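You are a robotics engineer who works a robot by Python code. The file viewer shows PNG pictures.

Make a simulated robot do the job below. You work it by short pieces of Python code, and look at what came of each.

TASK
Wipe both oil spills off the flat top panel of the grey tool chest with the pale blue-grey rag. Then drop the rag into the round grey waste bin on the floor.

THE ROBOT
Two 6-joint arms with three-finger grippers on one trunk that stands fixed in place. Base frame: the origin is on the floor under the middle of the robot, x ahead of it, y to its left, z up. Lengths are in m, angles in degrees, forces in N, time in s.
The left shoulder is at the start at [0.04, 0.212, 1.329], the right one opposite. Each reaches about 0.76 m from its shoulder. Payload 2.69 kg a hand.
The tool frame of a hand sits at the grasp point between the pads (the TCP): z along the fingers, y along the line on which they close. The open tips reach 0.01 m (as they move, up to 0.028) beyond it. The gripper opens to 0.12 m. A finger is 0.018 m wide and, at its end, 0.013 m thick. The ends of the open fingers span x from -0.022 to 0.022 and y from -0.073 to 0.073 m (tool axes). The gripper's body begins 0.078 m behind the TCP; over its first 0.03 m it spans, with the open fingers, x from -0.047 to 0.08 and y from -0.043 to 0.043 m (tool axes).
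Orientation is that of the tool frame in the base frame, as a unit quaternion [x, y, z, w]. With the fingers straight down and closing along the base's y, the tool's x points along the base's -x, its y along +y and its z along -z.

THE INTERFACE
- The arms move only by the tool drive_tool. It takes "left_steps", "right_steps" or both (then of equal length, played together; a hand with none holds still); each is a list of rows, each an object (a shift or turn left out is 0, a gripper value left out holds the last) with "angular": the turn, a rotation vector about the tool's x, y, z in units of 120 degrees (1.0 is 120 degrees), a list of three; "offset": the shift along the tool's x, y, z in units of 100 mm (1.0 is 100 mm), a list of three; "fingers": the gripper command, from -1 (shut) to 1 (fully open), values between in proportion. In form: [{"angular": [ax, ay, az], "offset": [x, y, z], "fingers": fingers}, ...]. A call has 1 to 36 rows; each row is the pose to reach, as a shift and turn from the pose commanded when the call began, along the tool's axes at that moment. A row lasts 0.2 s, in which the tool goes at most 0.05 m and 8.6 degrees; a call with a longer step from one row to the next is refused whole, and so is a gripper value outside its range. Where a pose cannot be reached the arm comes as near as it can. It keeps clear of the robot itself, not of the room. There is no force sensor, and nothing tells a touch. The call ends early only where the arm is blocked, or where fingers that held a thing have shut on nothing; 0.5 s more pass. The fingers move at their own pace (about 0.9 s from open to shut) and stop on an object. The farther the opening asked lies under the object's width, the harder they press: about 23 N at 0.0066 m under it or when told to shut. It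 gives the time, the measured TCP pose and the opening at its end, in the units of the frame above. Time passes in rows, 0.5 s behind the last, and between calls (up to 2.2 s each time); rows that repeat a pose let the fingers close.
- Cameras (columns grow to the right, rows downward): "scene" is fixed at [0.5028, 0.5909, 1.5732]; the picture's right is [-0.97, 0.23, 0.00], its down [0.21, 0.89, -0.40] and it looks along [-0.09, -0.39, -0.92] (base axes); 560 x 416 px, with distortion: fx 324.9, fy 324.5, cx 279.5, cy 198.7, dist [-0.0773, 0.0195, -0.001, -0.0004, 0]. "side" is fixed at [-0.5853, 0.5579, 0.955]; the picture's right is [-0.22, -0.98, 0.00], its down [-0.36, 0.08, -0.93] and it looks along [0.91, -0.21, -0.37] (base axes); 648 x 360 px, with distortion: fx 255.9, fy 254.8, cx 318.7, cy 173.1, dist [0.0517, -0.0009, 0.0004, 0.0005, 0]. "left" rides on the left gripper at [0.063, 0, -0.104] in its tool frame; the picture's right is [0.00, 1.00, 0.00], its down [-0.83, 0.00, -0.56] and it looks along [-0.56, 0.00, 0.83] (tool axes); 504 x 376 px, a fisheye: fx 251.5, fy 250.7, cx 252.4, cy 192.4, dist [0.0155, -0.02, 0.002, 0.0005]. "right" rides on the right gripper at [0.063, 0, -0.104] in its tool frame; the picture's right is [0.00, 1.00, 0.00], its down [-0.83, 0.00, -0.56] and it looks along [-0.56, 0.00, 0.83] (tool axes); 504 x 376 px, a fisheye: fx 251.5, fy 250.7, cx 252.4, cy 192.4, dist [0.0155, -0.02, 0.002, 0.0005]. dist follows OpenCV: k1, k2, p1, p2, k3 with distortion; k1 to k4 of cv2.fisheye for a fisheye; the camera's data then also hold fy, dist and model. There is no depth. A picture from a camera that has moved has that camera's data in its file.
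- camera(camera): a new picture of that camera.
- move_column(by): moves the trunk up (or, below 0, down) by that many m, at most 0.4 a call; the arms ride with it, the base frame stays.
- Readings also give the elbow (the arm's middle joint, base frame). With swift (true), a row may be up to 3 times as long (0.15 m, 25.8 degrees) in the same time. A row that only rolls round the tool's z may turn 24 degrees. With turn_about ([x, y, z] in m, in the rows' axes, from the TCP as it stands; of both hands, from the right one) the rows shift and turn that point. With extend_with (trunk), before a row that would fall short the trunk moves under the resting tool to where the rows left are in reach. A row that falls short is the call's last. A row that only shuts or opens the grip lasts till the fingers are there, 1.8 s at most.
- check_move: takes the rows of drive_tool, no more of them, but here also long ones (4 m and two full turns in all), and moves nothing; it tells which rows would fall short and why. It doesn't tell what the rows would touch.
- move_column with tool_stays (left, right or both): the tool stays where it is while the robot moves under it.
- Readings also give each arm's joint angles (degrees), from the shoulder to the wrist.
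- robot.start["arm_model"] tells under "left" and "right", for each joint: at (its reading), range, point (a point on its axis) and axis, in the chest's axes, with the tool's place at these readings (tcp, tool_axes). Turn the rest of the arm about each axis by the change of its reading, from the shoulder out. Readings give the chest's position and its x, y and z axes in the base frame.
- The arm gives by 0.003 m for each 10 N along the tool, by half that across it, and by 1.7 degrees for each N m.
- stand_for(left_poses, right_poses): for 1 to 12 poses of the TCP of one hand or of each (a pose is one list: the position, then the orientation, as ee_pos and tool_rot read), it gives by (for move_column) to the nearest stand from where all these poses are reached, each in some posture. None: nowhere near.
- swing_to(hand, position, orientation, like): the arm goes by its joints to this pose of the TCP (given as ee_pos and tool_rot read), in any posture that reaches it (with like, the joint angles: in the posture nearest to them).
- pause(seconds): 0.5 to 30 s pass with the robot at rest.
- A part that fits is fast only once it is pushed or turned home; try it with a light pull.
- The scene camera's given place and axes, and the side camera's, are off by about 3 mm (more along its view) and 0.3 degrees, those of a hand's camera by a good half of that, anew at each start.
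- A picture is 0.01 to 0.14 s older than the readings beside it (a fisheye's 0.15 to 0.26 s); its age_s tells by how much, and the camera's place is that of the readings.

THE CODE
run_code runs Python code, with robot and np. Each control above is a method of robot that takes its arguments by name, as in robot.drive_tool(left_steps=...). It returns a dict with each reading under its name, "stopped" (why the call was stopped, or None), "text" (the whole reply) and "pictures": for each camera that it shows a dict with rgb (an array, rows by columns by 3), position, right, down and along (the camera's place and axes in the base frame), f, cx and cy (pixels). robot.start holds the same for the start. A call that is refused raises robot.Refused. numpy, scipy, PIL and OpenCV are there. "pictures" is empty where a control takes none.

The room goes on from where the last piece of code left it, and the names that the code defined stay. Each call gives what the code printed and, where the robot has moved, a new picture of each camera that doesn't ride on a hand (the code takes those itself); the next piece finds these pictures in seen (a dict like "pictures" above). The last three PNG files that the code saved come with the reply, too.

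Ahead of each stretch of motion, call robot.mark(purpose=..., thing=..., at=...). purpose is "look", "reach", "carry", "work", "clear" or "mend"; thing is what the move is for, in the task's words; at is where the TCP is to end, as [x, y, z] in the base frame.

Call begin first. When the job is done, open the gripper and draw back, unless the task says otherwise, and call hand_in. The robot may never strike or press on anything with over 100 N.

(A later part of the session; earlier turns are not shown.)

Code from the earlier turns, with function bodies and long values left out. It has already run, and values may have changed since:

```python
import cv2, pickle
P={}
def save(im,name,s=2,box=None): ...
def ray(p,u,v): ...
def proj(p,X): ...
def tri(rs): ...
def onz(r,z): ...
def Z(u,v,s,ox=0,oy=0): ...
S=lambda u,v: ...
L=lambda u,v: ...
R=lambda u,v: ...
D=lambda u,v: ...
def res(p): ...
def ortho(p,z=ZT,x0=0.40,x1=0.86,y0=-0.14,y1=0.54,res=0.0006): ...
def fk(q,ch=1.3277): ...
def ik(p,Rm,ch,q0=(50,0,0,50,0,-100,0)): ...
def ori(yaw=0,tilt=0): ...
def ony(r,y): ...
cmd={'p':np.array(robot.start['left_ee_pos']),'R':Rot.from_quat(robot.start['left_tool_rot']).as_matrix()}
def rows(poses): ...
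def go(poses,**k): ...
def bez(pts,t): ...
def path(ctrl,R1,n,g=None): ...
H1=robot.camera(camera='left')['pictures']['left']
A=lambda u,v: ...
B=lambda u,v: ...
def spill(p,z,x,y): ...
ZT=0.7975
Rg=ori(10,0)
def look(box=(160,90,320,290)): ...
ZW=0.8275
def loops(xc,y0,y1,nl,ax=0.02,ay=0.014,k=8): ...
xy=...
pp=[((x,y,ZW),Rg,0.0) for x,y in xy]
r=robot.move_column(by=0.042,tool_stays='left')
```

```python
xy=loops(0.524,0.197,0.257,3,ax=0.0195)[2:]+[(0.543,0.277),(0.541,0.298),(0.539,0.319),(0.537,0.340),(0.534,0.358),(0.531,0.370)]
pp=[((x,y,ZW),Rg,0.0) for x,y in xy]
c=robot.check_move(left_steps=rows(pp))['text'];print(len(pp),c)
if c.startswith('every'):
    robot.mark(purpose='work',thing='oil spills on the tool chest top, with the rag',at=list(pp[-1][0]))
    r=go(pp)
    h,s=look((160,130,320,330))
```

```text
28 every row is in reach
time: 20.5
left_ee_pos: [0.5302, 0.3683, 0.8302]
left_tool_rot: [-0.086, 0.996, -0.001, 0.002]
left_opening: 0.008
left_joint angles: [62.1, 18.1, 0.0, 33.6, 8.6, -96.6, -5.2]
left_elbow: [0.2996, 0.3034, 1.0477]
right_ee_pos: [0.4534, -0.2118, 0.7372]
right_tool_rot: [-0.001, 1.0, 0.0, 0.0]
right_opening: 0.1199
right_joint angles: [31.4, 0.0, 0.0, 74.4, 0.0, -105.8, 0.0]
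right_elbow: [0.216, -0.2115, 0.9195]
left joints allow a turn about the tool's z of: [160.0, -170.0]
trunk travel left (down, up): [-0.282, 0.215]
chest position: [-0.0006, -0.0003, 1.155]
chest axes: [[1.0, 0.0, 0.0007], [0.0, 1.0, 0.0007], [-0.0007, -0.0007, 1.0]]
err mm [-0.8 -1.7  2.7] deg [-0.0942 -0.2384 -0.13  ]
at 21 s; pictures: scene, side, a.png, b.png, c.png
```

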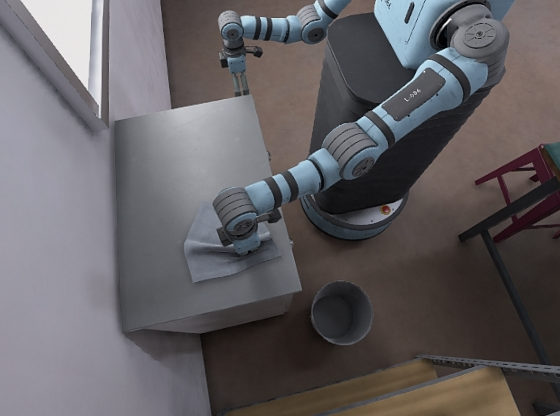

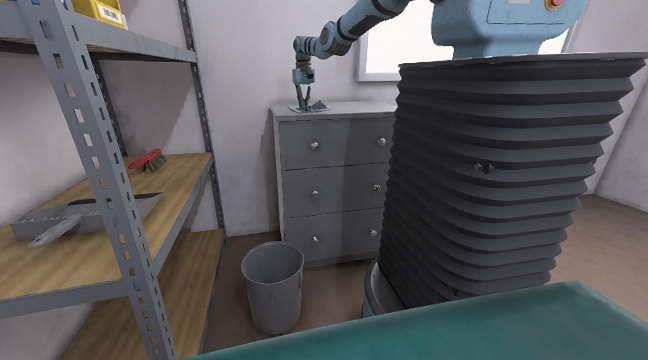

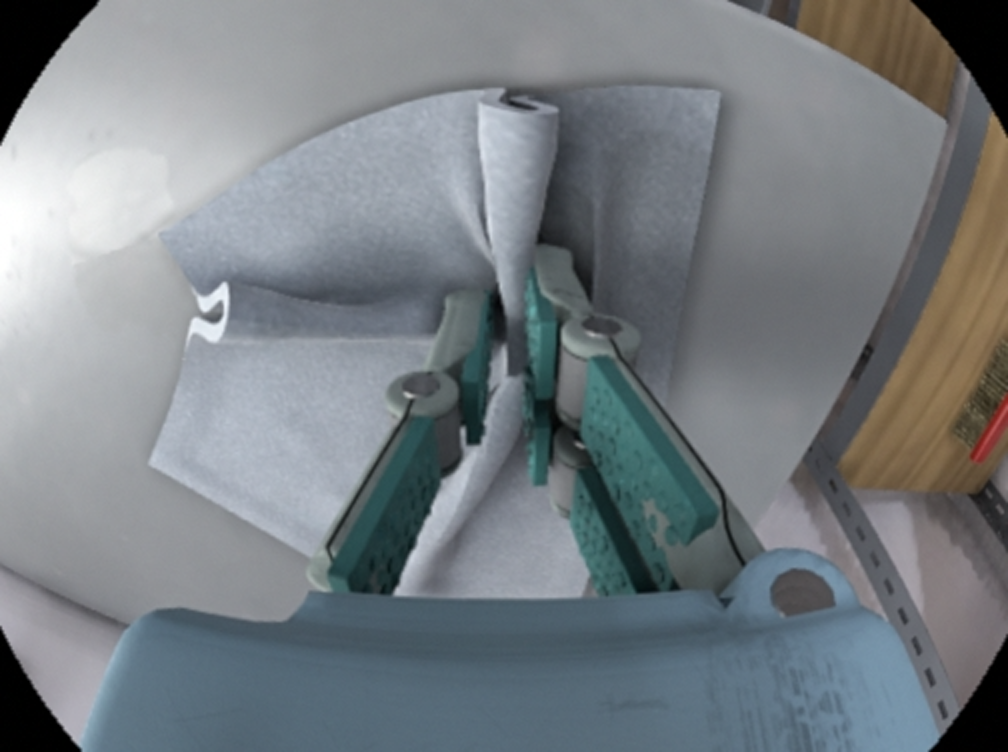

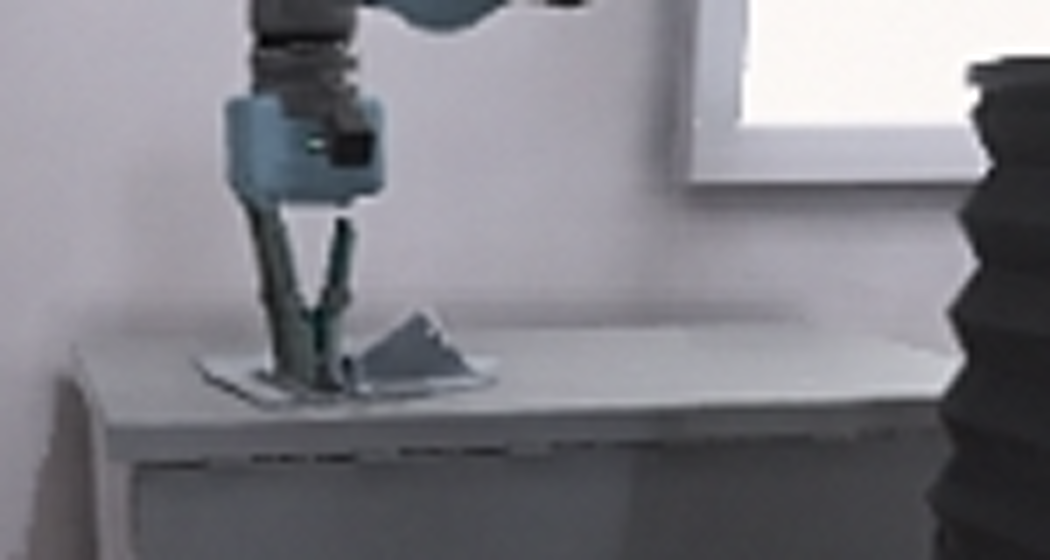

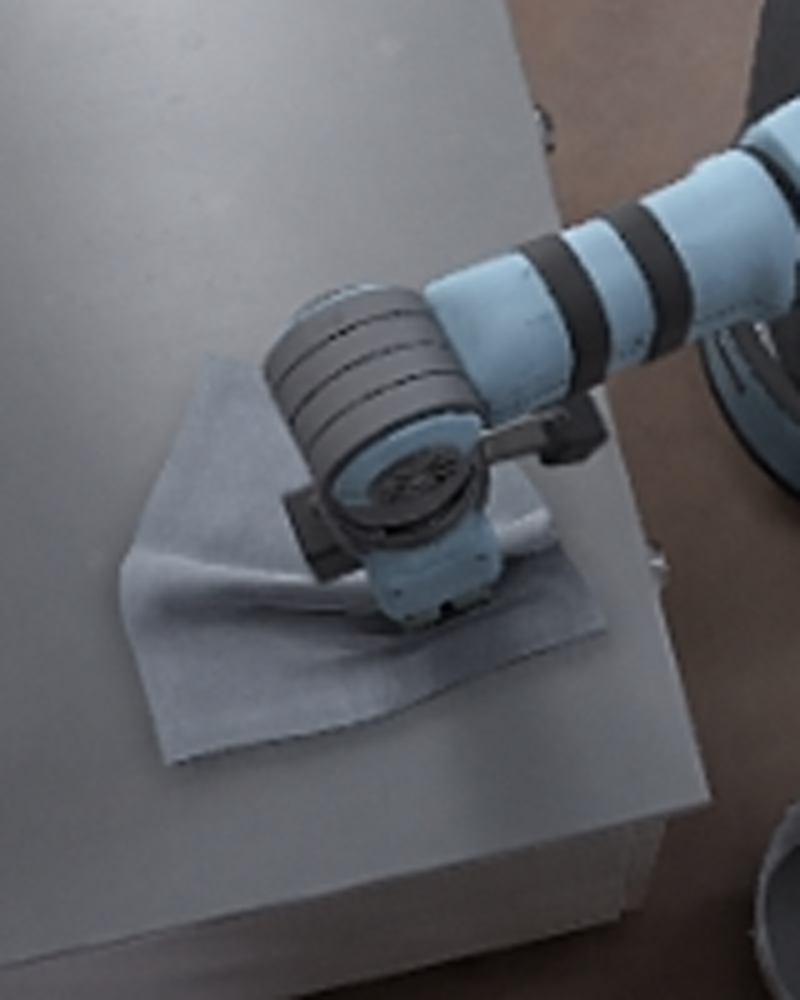

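```python
def avg(cam,n=6):
    ps=[robot.camera(camera=cam)['pictures'][cam] for _ in range(n)]
    p=dict(ps[-1]);p['rgb']=np.mean([q['rgb'].astype(np.float32) for q in ps],0).astype(np.float32);return p
def orthof(p,z,x0,x1,y0,y1,res):
    xs=np.arange(x1,x0,-res);ys=np.arange(y1,y0,-res);Y,X=np.meshgrid(ys,xs)
    uv=proj(p,np.c_[X.ravel(),Y.ravel(),np.full(X.size,z)]).astype(np.float32).reshape(*X.shape,2)
    return cv2.remap(p['rgb'].astype(np.float32),uv[...,0],uv[...,1],cv2.INTER_CUBIC)
def enh(p,x0=.44,x1=.62,y0=.14,y1=.34,res=.0004):
    im=orthof(p,ZT,x0,x1,y0,y1,res)
    g=im.mean(2);hp=np.clip(128+10*(g-cv2.medianBlur(np.clip(g,0,255).astype(np.uint8),151)),0,255)
    ye=cv2.GaussianBlur((im[...,0]+im[...,1])/2-im[...,2],(0,0),3);ye=np.clip(128+15*(ye-np.median(ye)),0,255)
    a=ortho(dict(p,rgb=np.clip(p['rgb'],0,255).astype(np.uint8)),ZT,x0,x1,y0,y1,res)
    ims=[a,np.dstack([hp]*3).astype(np.uint8),np.dstack([ye]*3).astype(np.uint8)]
    return np.hstack(ims) if a.shape[1]<1.5*a.shape[0] else np.vstack(ims)
h=avg('left',3)
save(enh(h),'a.png',1);save(enh(H1),'b.png',1)
rr=avg('right',1);save(rr['rgb'].astype(np.uint8),'c.png',2)
```

```text
at 21 s; pictures: a.png, b.png, c.png
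```

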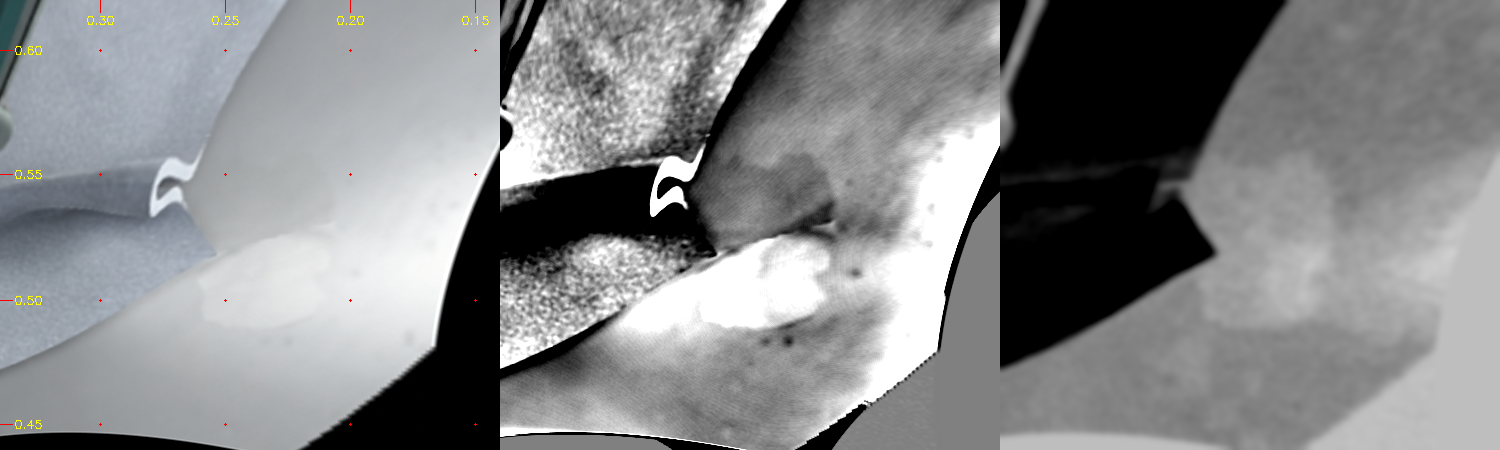

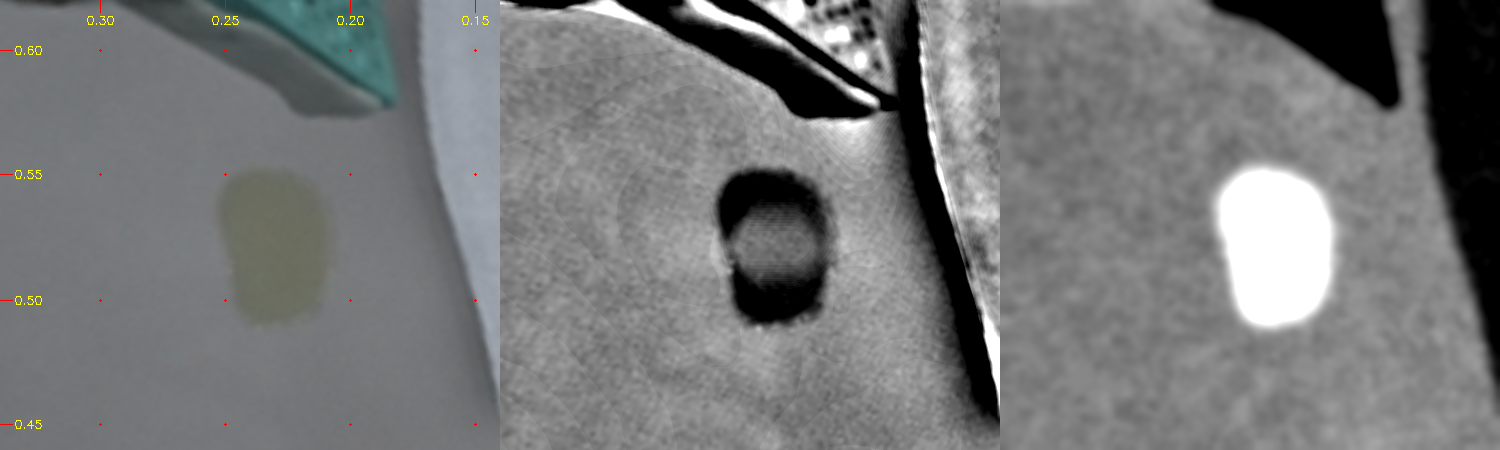

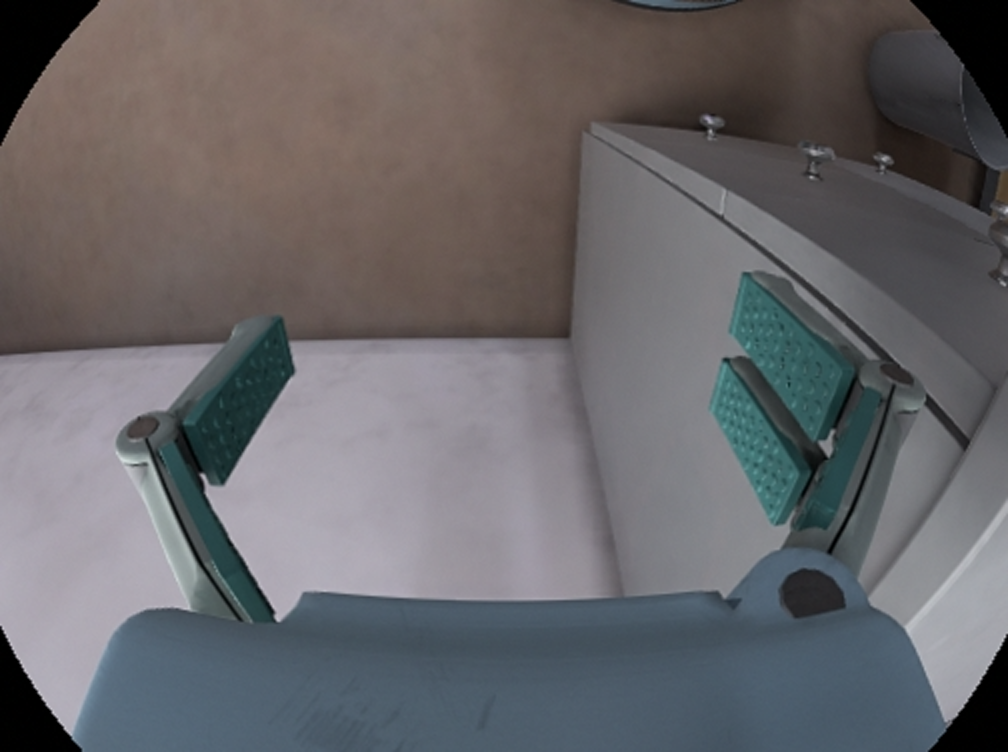

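```python
def wpose(x,y,z=None):
    z=ZW if z is None else z
    rad=np.hypot(x-0.04,y-0.212);t=np.clip((rad-0.518)/0.0045,0,5)   # lean a little at the rim of the reach
    return ((x,y,z),ori(10,t),0.0)
def loops2(xc,y0,y1,n,ax,ay,ph,k=8,sg=1):
    return [(xc+ax*np.cos(ph+sg*2*np.pi*i/k),y0+(y1-y0)*i/n+ay*np.sin(ph+sg*2*np.pi*i/k)) for i in range(1,n+1)]
xy=[(0.541,0.378),(0.548,0.390)]+loops2(0.530,0.390,0.346,28,0.019,0.015,0)+[(0.510,0.326),(0.509,0.304),(0.507,0.282),(0.505,0.26)]
pp=[wpose(*p) for p in xy]
c=robot.check_move(left_steps=rows(pp))['text'];print(len(pp),c)
if c.startswith('every'):
    robot.mark(purpose='work',thing='second oil spill on the tool chest top, with the rag',at=list(pp[-1][0]))
    r=go(pp)
    xy=loops2(0.524,0.26,0.208,26,0.0195,0.015,np.pi)
    pp=[wpose(*p) for p in xy]
    c=robot.check_move(left_steps=rows(pp))['text'];print(len(pp),c)
    if c.startswith('every') and r['stopped'] is None and r['left_opening']>0.005:
        robot.mark(purpose='work',thing='film of the first oil spill, with the rag',at=list(pp[-1][0]))
        r=go(pp)
    h,s=look((160,130,320,330))
    save(np.vstack([enh(avg('left',3),y0=.27,y1=.47),enh(avg('scene',3),y0=.27,y1=.47)]),'b.png',1)
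```

```text
34 every row is in reach
time: 27.7
left_ee_pos: [0.5046, 0.2606, 0.8288]
left_tool_rot: [-0.087, 0.996, 0.004, 0.004]
left_opening: 0.008
left_joint angles: [47.8, 6.5, 0.0, 65.6, 4.3, -113.2, 6.9]
left_elbow: [0.2751, 0.2437, 0.9795]
right_ee_pos: [0.4532, -0.2118, 0.7373]
right_tool_rot: [-0.001, 1.0, 0.0, 0.0]
right_opening: 0.1199
right_joint angles: [31.4, 0.0, 0.0, 74.4, 0.0, -105.8, 0.0]
right_elbow: [0.216, -0.2115, 0.9195]
left joints allow a turn about the tool's z of: [180.0, -160.0]
trunk travel left (down, up): [-0.282, 0.215]
chest position: [-0.0009, -0.0002, 1.155]
chest axes: [[1.0, 0.0001, 0.001], [-0.0001, 1.0, 0.0005], [-0.001, -0.0005, 1.0]]
err mm [-0.4  0.6  1.3] deg [ 0.4967 -0.4168 -0.0158]
26 every row is in reach
time: 33.4
left_ee_pos: [0.5195, 0.1941, 0.8305]
left_tool_rot: [-0.088, 0.996, 0.002, 0.0]
left_opening: 0.008
left_joint angles: [52.1, -2.5, 0.0, 57.2, -1.9, -109.5, 11.4]
left_elbow: [0.2882, 0.1987, 0.9962]
right_ee_pos: [0.4529, -0.2117, 0.7374]
right_tool_rot: [-0.001, 1.0, 0.0, 0.001]
right_opening: 0.1199
right_joint angles: [31.3, 0.0, 0.0, 74.4, 0.0, -105.8, 0.0]
right_elbow: [0.216, -0.2115, 0.9195]
left joints allow a turn about the tool's z of: [180.0, -160.0]
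trunk travel left (down, up): [-0.282, 0.215]
chest position: [-0.0012, 0.0003, 1.1548]
chest axes: [[1.0, 0.0002, 0.0013], [-0.0002, 1.0, 0.0003], [-0.0013, -0.0003, 1.0]]
err mm [-4.5  1.1  3. ] deg [0.2283 0.02   0.0983]
at 33 s; pictures: scene, side, a.png, c.png, b.png
```

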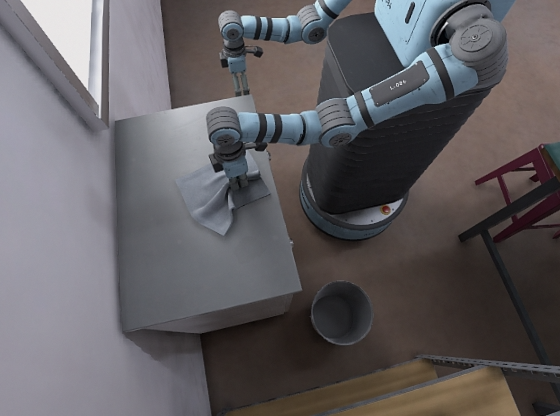

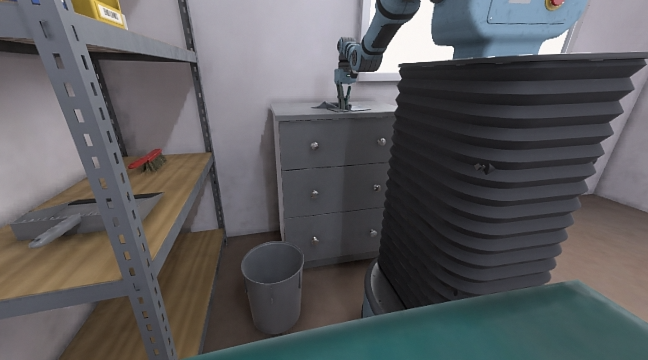

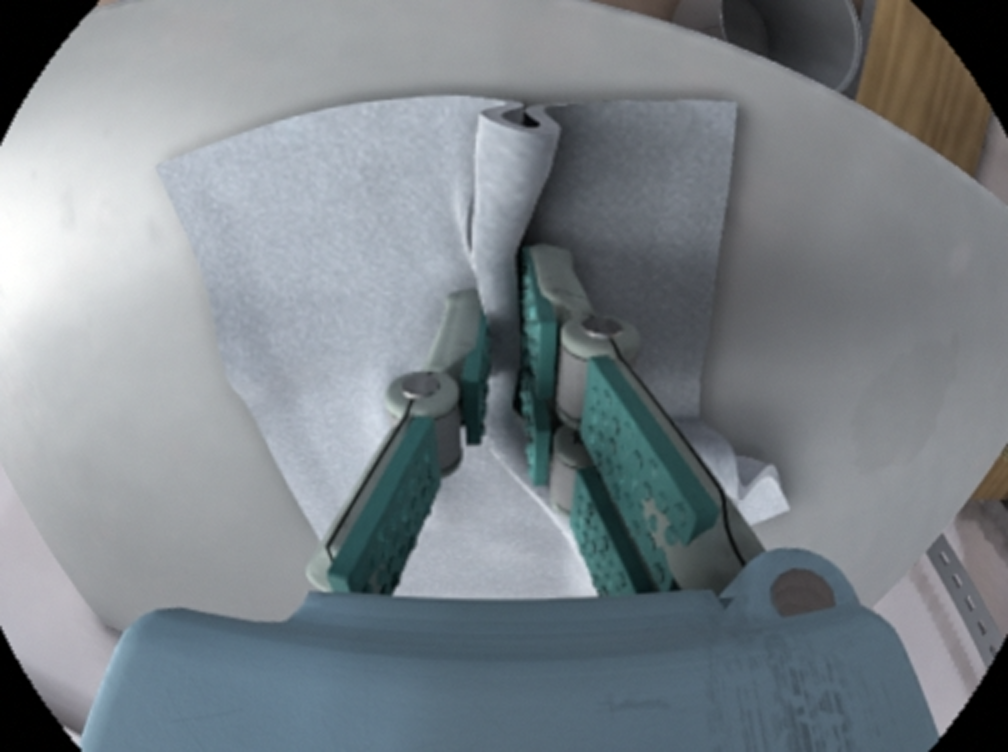

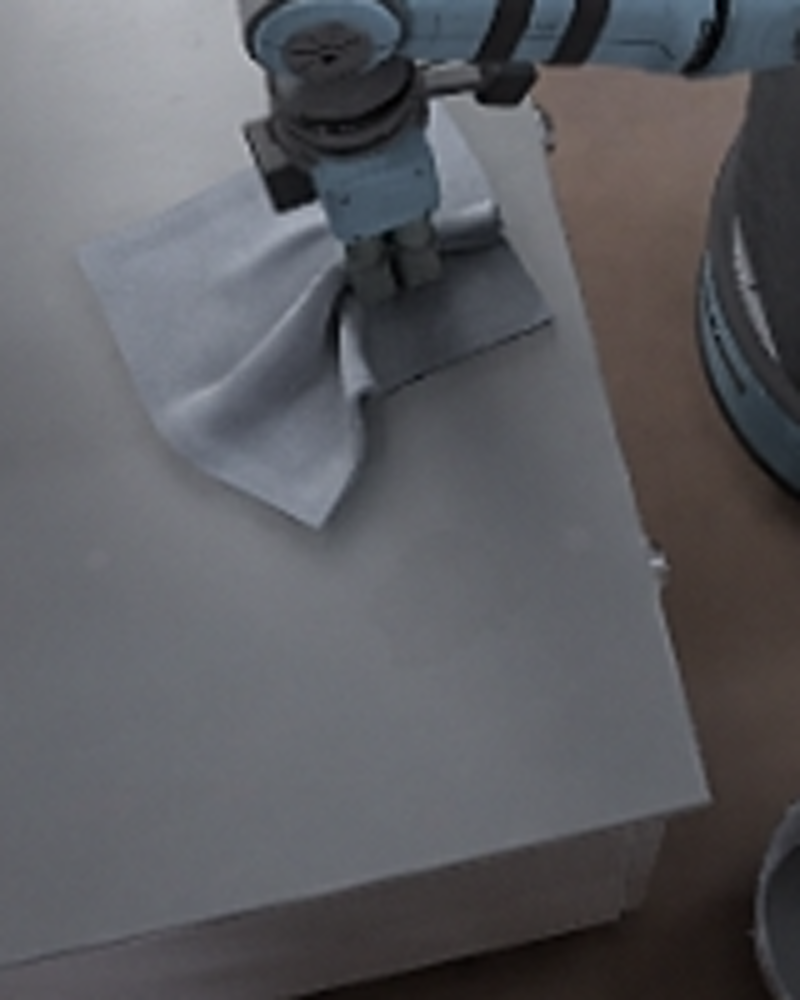

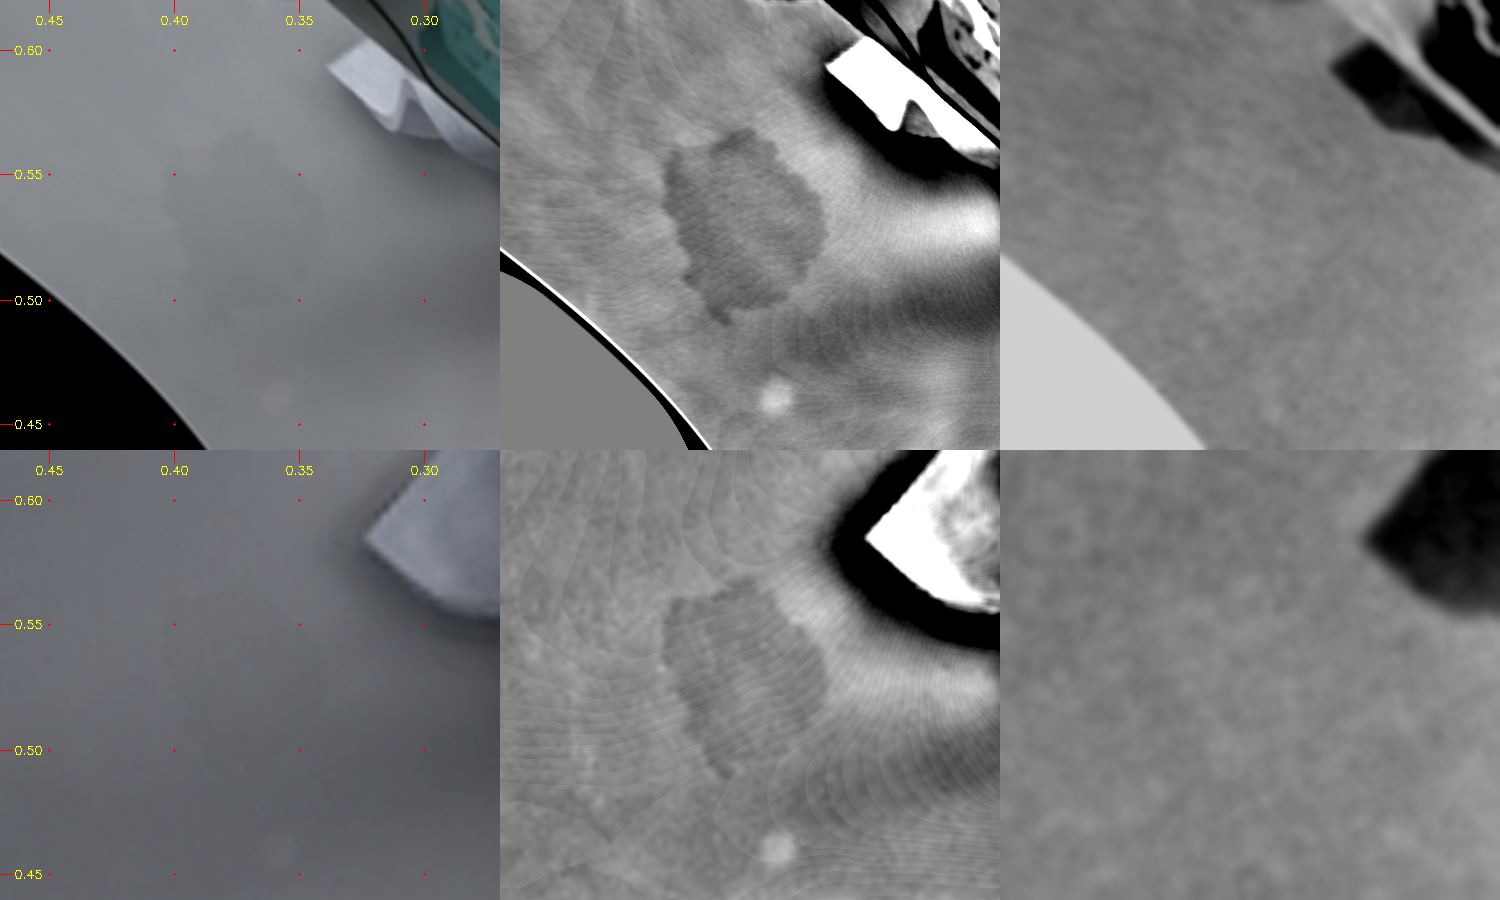

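```python
xy=[(0.526,0.203),(0.527,0.219),(0.527,0.237),(0.527,0.256),(0.528,0.277),(0.529,0.299),(0.530,0.321),(0.531,0.341),(0.531,0.358),(0.531,0.370)]
pp=[wpose(*p) for p in xy]
c=robot.check_move(left_steps=rows(pp))['text'];print(len(pp),c)
if c.startswith('every'):
    robot.mark(purpose='work',thing='film of the oil spills, with the rag',at=list(pp[-1][0]))
    r=go(pp)
    h,s=look((160,130,320,330))
    h2=avg('left',3);save(enh(h2),'b.png',1)
```

```text
10 every row is in reach
time: 35.9
left_ee_pos: [0.5306, 0.37, 0.8299]
left_tool_rot: [-0.087, 0.996, -0.002, 0.002]
left_opening: 0.008
left_joint angles: [62.7, 18.2, 0.0, 32.3, 8.5, -96.1, -5.3]
left_elbow: [0.3002, 0.3037, 1.0557]
right_ee_pos: [0.4534, -0.212, 0.7371]
right_tool_rot: [-0.001, 1.0, 0.0, 0.0]
right_opening: 0.1199
right_joint angles: [31.4, 0.0, 0.0, 74.4, 0.0, -105.8, 0.0]
right_elbow: [0.216, -0.2115, 0.9195]
left joints allow a turn about the tool's z of: [160.0, -170.0]
trunk travel left (down, up): [-0.282, 0.215]
chest position: [-0.0001, -0.0015, 1.1552]
chest axes: [[1.0, 0.0, 0.0007], [0.0, 1.0, 0.0009], [-0.0007, -0.0009, 1.0]]
err mm [-0.4  0.   2.4] deg [-0.2084 -0.2483 -0.0158]
at 36 s; pictures: scene, side, a.png, c.png, b.png
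```

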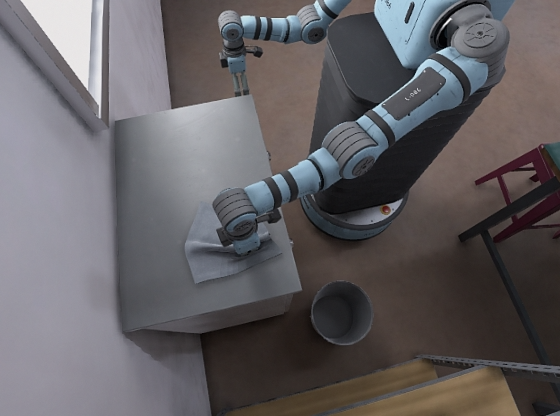

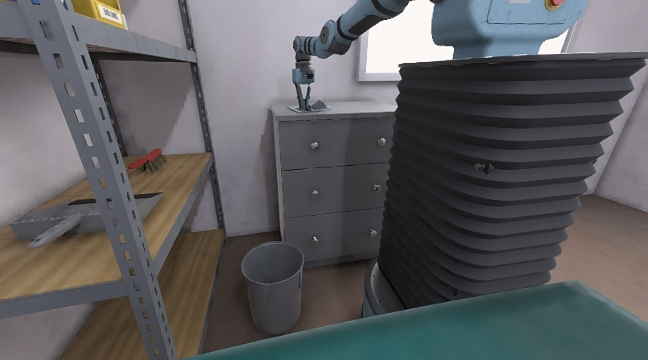

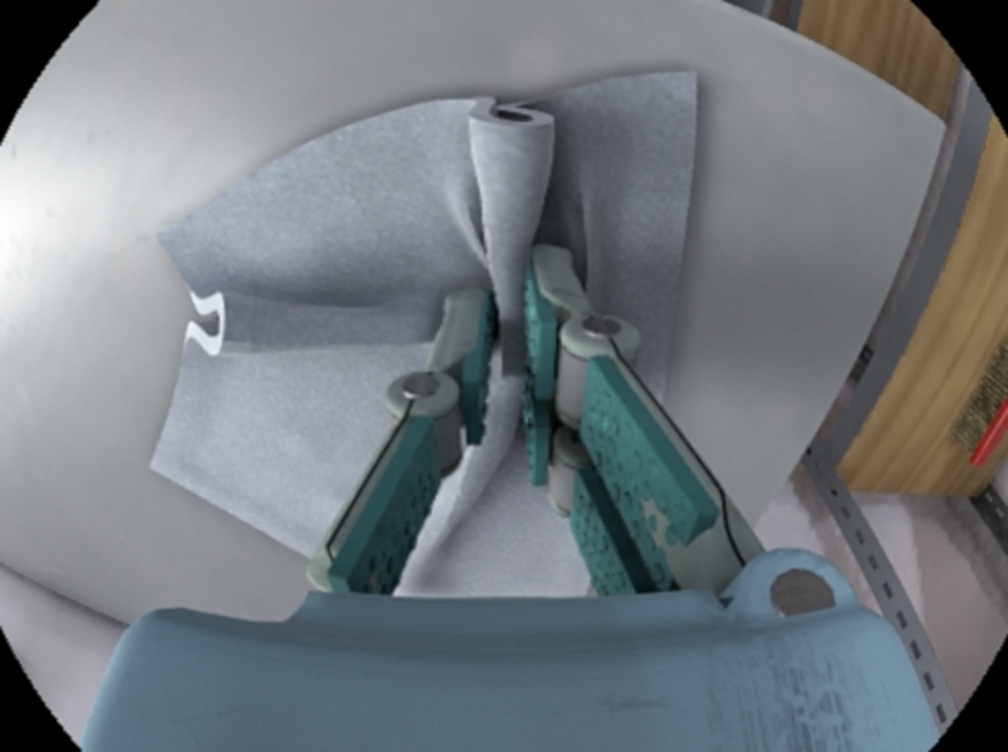

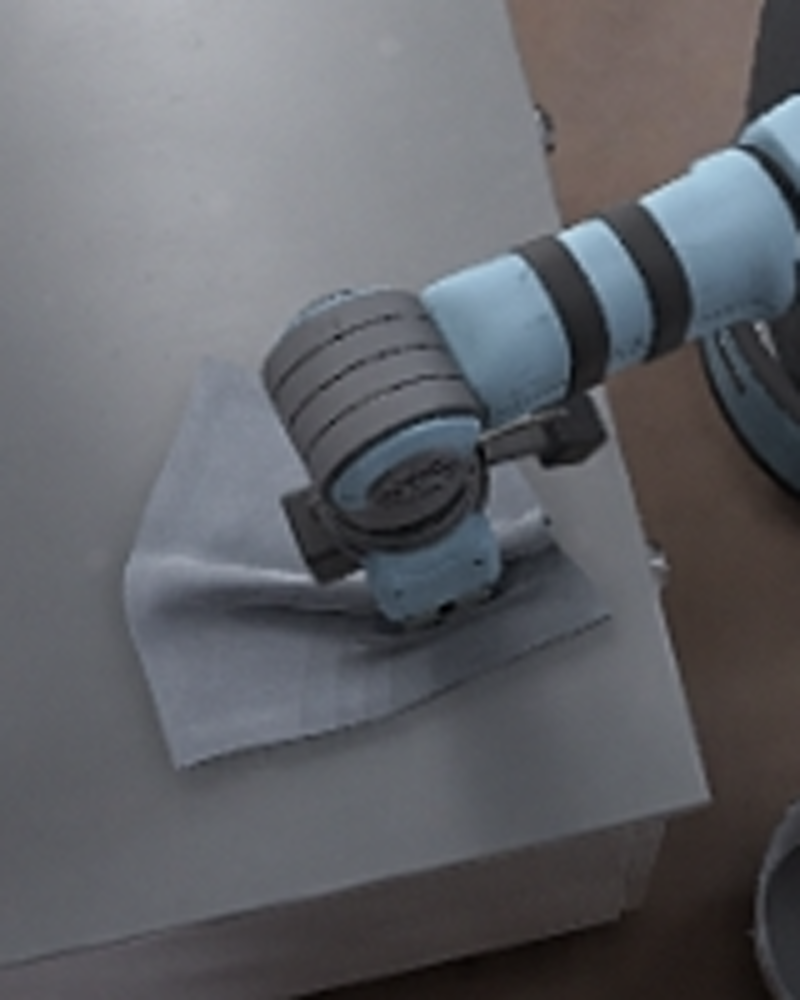

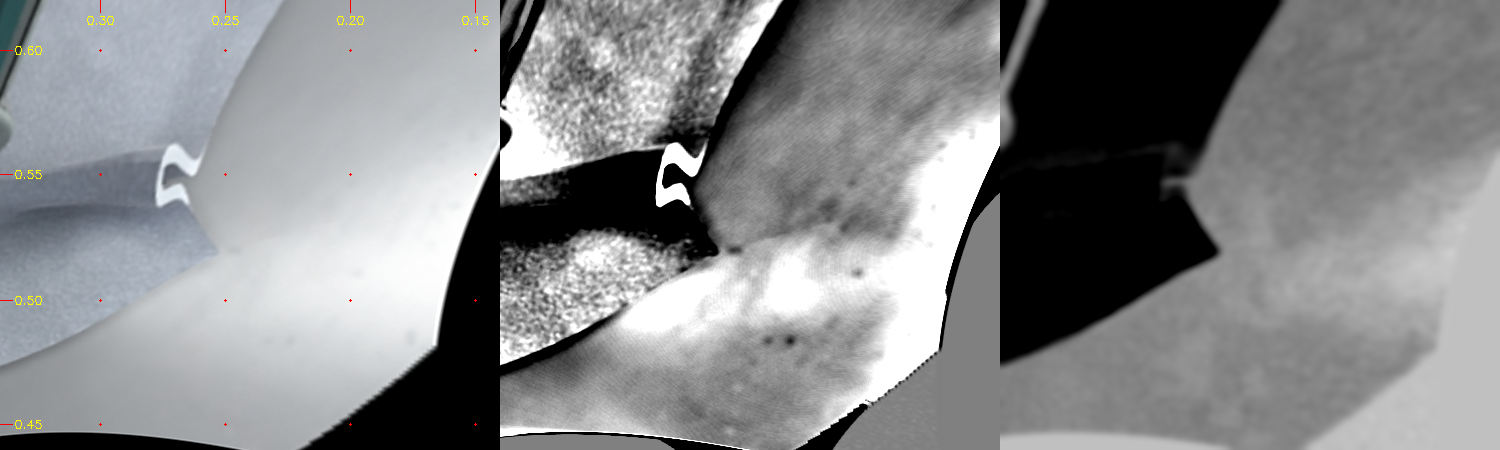

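```python
xy=[(0.541,0.380),(0.549,0.394)]+loops2(0.530,0.394,0.348,32,0.021,0.016,0)+[(0.544,0.362),(0.532,0.375)]
pp=[wpose(*p) for p in xy]
c=robot.check_move(left_steps=rows(pp))['text'];print(len(pp),c)
if c.startswith('every'):
    robot.mark(purpose='work',thing='film of the second oil spill, with the rag',at=list(pp[-1][0]))
    r=go(pp)
CH=1.155
pp=path([(0.535,0.385,0.95),(0.46,0.55,0.99),(0.31,0.56,0.92)],ori(10,0),14,0.0)
q=(62,18,0,32,8,-96,-5)
for p,Rm,g in pp:
    o=ik(p,Rm,CH,q);q=o[0];print(p,o)
print(robot.check_move(left_steps=rows(pp))['text'])
for z in [.85,.75,.65,.58,.55,.5]:
    o=ik(np.array([.24,.55,z]),ori(10,0),CH,q);q=o[0];print(z,o)
D0=lambda u,v: ray(P['side'],u,v)
print('shelf foot',onz(D0(226,244),0),onz(L(668,305),0))
```

```text
36 every row is in reach
time: 43.7
left_ee_pos: [0.5317, 0.3738, 0.8305]
left_tool_rot: [-0.088, 0.996, 0.0, 0.005]
left_opening: 0.008
left_joint angles: [63.4, 18.6, 0.0, 30.7, 8.5, -94.9, -5.9]
left_elbow: [0.3017, 0.3039, 1.0542]
right_ee_pos: [0.4537, -0.2118, 0.737]
right_tool_rot: [-0.001, 1.0, 0.001, 0.0]
right_opening: 0.1199
right_joint angles: [31.4, -0.1, 0.0, 74.4, -0.1, -105.8, 0.0]
right_elbow: [0.216, -0.2115, 0.9195]
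left joints allow a turn about the tool's z of: [160.0, -170.0]
trunk travel left (down, up): [-0.282, 0.215]
chest position: [0.0003, -0.0018, 1.1552]
chest axes: [[1.0, -0.0001, 0.0004], [0.0001, 1.0, 0.0012], [-0.0004, -0.0012, 1.0]]
err mm [-0.3 -1.2  3. ] deg [ 0.0384 -0.5056  0.0983]
[0.532  0.3771 0.8428] (array([ 63.9,  18.9,   0. ,  32.8,   8.3, -97.7,  -6. ]), 0.0, array([0.3017, 0.307 , 1.058 ]))
[0.5306 0.3822 0.8615] (array([  64.5,   19.8,    0. ,   35.6,    8.5, -101.3,   -6.3]), 0.0, array([0.3016, 0.311 , 1.0616]))
[0.527  0.3914 0.8816] (array([  65.4,   21.1,    0. ,   38.3,    9. , -105. ,   -7. ]), 0.0, array([0.3007, 0.3176, 1.0666]))
[0.5205 0.4051 0.9015] (array([  66.2,   23.1,    0. ,   40.8,    9.6, -108.5,   -8.3]), 0.0, array([0.2985, 0.327 , 1.0718]))
[0.5104 0.4231 0.9197] (array([  66.7,   25.8,    0. ,   43.4,   10.7, -111.9,   -9.9]), 0.0, array([0.294 , 0.3393, 1.0763]))
[0.4964 0.4444 0.9348] (array([  66.6,   29.1,    0. ,   46.2,   12.3, -115. ,  -11.8]), 0.0, array([0.2867, 0.3543, 1.0789]))
[0.4784 0.4675 0.9459] (array([  68.7,   32.4,    0. ,   43. ,   12.5, -115. ,  -15.3]), 0.0066, array([0.2814, 0.3687, 1.0911]))
[0.4568 0.4906 0.9525] (array([  70. ,   35.9,    0. ,   40.4,   13.1, -115. ,  -19. ]), 0.0131, array([0.273 , 0.3839, 1.0998]))
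[0.4322 0.5119 0.9543] (array([  70. ,   39.7,    0. ,   38.8,   14.3, -115. ,  -22.4]), 0.0198, array([0.2618, 0.3993, 1.104 ]))
[0.4057 0.5299 0.9519] (array([  68.2,   43.8,    0. ,   38.7,   17. , -115. ,  -25.2]), 0.027, array([0.2474, 0.4147, 1.1023]))
[0.3786 0.5436 0.9459] (array([  38.5,   59.8,    0. ,   74.1,   52. , -115. ,   -5.2]), 0.0177, array([0.1541, 0.4651, 1.0569]))
[0.3524 0.5528 0.9376] (array([  34. ,   63.6,    0. ,   75.4,   56.4, -115. ,   -4.5]), 0.0065, array([0.1364, 0.4744, 1.0625]))
[0.3289 0.5579 0.9284] (array([  26.5,   68.7,    0. ,   77.7,   63.7, -111.6,   -2.4]), 0.0, array([0.1128, 0.485 , 1.0725]))
[0.31 0.56 0.92] (array([  12.5,   78.2,    0. ,   81.6,   76.5, -100.6,    1.6]), 0.0, array([0.0805, 0.4988, 1.1027]))
left hand would fall short: row 7, 8, 9, 10, 11, 12, 13, 14 (row 7: joint 5 at its end (1 is at the shoulder); short by 0.027 m and 0.0 degrees; another posture of the arm reaches the last pose; with extend_with the robot looks for a place from which the rows are in reach)
0.85 (array([-21.1,  90. ,   0. ,  83. ,  93.5, -75.7,   2.3]), 0.0319, array([0.0664, 0.5049, 1.1452]))
0.75 (array([-27.6,  78.1,   0. ,  84. ,  81.3, -61.3,   3.3]), 0.0, array([0.0371, 0.4987, 1.0888]))
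0.65 (array([ -5.6,  52. ,   0. ,  62.2,  57.7, -68.2, -13.3]), 0.0, array([0.0507, 0.4428, 0.9729]))
0.58 (array([ 12.3,  41. ,   0. ,  29. ,  49.7, -57.2, -33. ]), 0.0, array([0.1148, 0.4041, 0.9449]))
0.55 (array([ 20.1,  37.7,   0. ,  12. ,  49.1, -47.1, -42.1]), 0.0117, array([0.1464, 0.3912, 0.9469]))
0.5 (array([ 16.7,  33.9,   0. ,  12. ,  48.7, -37.9, -40.5]), 0.0421, array([0.1371, 0.3755, 0.9302]))
shelf foot [0.774 0.812 0.   ] [0.793  0.8268 0.    ]
at 44 s; pictures: scene, side
```

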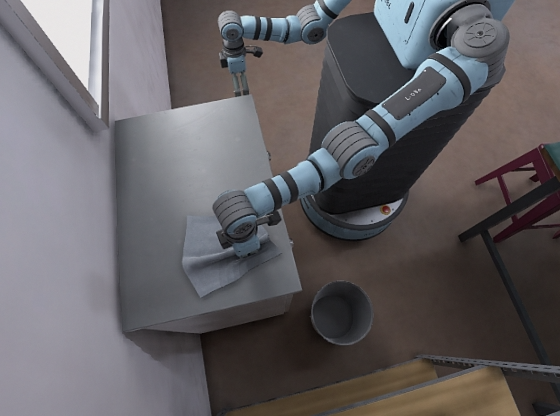

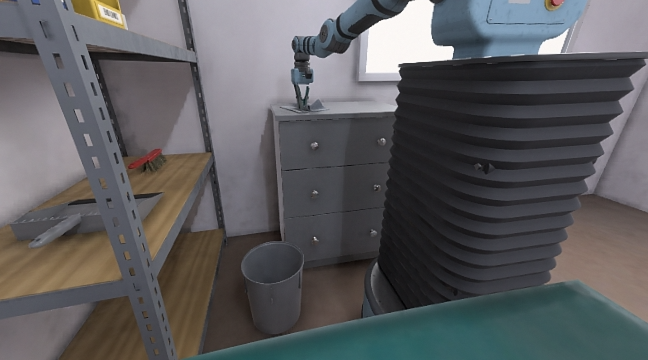

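```python
pp=path([(0.537,0.385,0.94),(0.47,0.55,0.945),(0.345,0.605,0.865)],ori(10,0),13,0.0)
q=(62,18,0,32,8,-96,-5)
for p,Rm,g in pp:
    o=ik(p,Rm,CH,q);q=o[0];print(p,o)
print(robot.check_move(left_steps=rows(pp))['text'])
for t in np.linspace(0,1,7)[1:]:
    p=bez([(0.345,0.605,0.865),(0.27,0.60,0.76),(0.24,0.55,0.60)],t)
    o=ik(p,ori(10,0),CH,q);q=o[0];print(p,o)
print('shelf edges',[ony(L(*uv),0.81) for uv in [(700,100),(820,100),(790,260)]])
```

```text
[0.5322 0.3774 0.8426] (array([ 64.1,  18.9,   0. ,  32.3,   8.2, -97.5,  -6.1]), 0.0, array([0.3021, 0.307 , 1.0589]))
[0.5311 0.3834 0.8604] (array([  64.9,   19.8,    0. ,   34.5,    8.4, -100.6,   -6.5]), 0.0, array([0.3021, 0.3113, 1.0634]))
[0.5276 0.3944 0.8786] (array([  65.9,   21.3,    0. ,   36.4,    8.8, -103.6,   -7.5]), 0.0, array([0.3012, 0.3185, 1.069 ]))
[0.5209 0.4111 0.895 ] (array([  66.7,   23.6,    0. ,   38. ,    9.5, -106.3,   -9.1]), 0.0, array([0.2984, 0.329 , 1.0745]))
[0.5104 0.433  0.9079] (array([  67.1,   26.5,    0. ,   39.4,   10.6, -108.4,  -11.3]), 0.0, array([0.293 , 0.3427, 1.0786]))
[0.4959 0.4591 0.9162] (array([  66.8,   30.1,    0. ,   40.7,   12.2, -109.9,  -13.9]), 0.0, array([0.2844, 0.3591, 1.0806]))
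[0.4777 0.4875 0.9193] (array([  65.5,   34.3,    0. ,   42. ,   14.5, -110.8,  -16.6]), 0.0, array([0.2724, 0.377 , 1.08  ]))
[0.4561 0.516  0.9172] (array([  63.2,   38.8,    0. ,   43.4,   17.6, -110.9,  -19.2]), 0.0, array([0.2571, 0.3954, 1.0768]))
[0.4324 0.5425 0.9104] (array([  59.7,   43.3,    0. ,   44.9,   21.7, -110.5,  -21.2]), 0.0, array([0.2386, 0.413 , 1.0714]))
[0.4077 0.5654 0.9002] (array([  54.9,   47.8,    0. ,   46.7,   26.8, -109.4,  -22.6]), 0.0, array([0.2176, 0.4291, 1.0648]))
[0.3837 0.5835 0.8881] (array([  49.2,   52. ,    0. ,   48.7,   32.7, -107.7,  -23.1]), 0.0, array([0.1952, 0.4429, 1.0582]))
[0.3622 0.5966 0.8757] (array([  42.9,   55.7,    0. ,   50.8,   38.9, -105.5,  -22.8]), 0.0, array([0.1734, 0.454 , 1.0531]))
[0.345 0.605 0.865] (array([  37.1,   58.6,    0. ,   52.6,   44.4, -103.2,  -22.2]), 0.0, array([0.1547, 0.4622, 1.0503]))
every row is in reach
[0.3212 0.6021 0.8285] (array([ 23.1,  61.9,   0. ,  58.3,  54.7, -96.1, -17.8]), 0.0, array([0.1202, 0.4705, 1.0392]))
[0.3    0.5967 0.7889] (array([ 11.8,  63. ,   0. ,  61.4,  60.8, -88.1, -15.3]), 0.0, array([0.0948, 0.4731, 1.0307]))
[0.2812 0.5887 0.7462] (array([  4.4,  61.3,   0. ,  62. ,  62.3, -81. , -14.6]), 0.0, array([0.0789, 0.469 , 1.0169]))
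[0.265  0.5783 0.7006] (array([  1. ,  57. ,   0. ,  59.9,  60.2, -75. , -15.8]), 0.0, array([0.071 , 0.4577, 0.996 ]))
[0.2512 0.5654 0.6518] (array([  1.1,  50.9,   0. ,  54.2,  56.1, -69.3, -19. ]), 0.0, array([0.0718, 0.4394, 0.971 ]))
[0.24 0.55 0.6 ] (array([  5. ,  43.9,   0. ,  42.8,  51.5, -62.1, -25.2]), 0.0, array([0.0864, 0.4153, 0.9473]))
shelf edges [array([0.267 , 0.81  , 0.0989]), array([0.2358, 0.81  , 0.5468]), array([0.4681, 0.81  , 0.5365])]
at 44 s; pictures: scene, side
```

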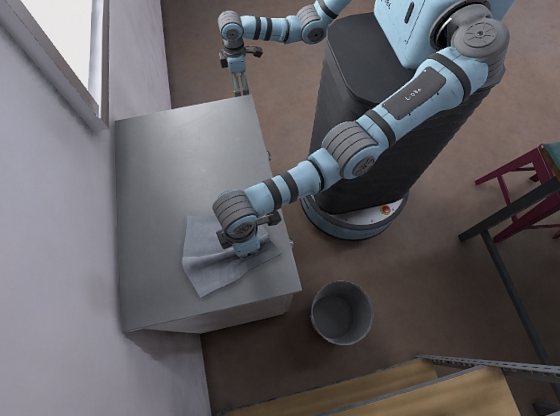

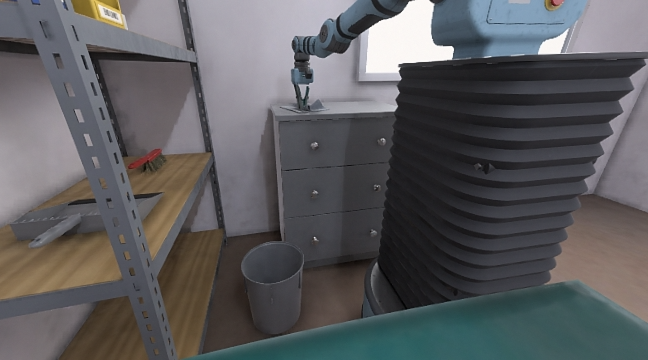

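```python
robot.mark(purpose='carry',thing='pale blue-grey rag to the waste bin',at=list(pp[-1][0]))
r=go(pp)
h=avg('left',3);s=avg('scene',4)
save(np.clip(h['rgb'],0,255).astype(np.uint8),'a.png',2)
save(enh(s,.42,.66,.10,.52,.0005),'b.png',1)
save(enh(h,.42,.66,.10,.52,.0005),'c.png',1)
```

```text
time: 46.6
left_ee_pos: [0.3447, 0.6059, 0.8649]
left_tool_rot: [-0.088, 0.996, 0.001, 0.003]
left_opening: 0.008
left_joint angles: [36.2, 59.0, 0.0, 53.3, 45.3, -102.8, -21.6]
left_elbow: [0.1512, 0.4645, 1.0498]
right_ee_pos: [0.4543, -0.211, 0.7377]
right_tool_rot: [-0.001, 1.0, 0.0, 0.0]
right_opening: 0.1199
right_joint angles: [31.4, 0.0, 0.0, 74.4, 0.0, -105.8, 0.0]
right_elbow: [0.216, -0.2115, 0.9195]
left joints allow a turn about the tool's z of: [150.0, -190.0]
trunk travel left (down, up): [-0.282, 0.215]
chest position: [-0.0011, 0.0009, 1.1543]
chest axes: [[1.0, 0.0, 0.0002], [0.0, 1.0, -0.0006], [-0.0002, 0.0006, 1.0]]
err mm [-0.3  0.9 -0.1] deg [ 0.1441 -0.3325  0.0983]
at 47 s; pictures: scene, side, a.png, b.png, c.png
```

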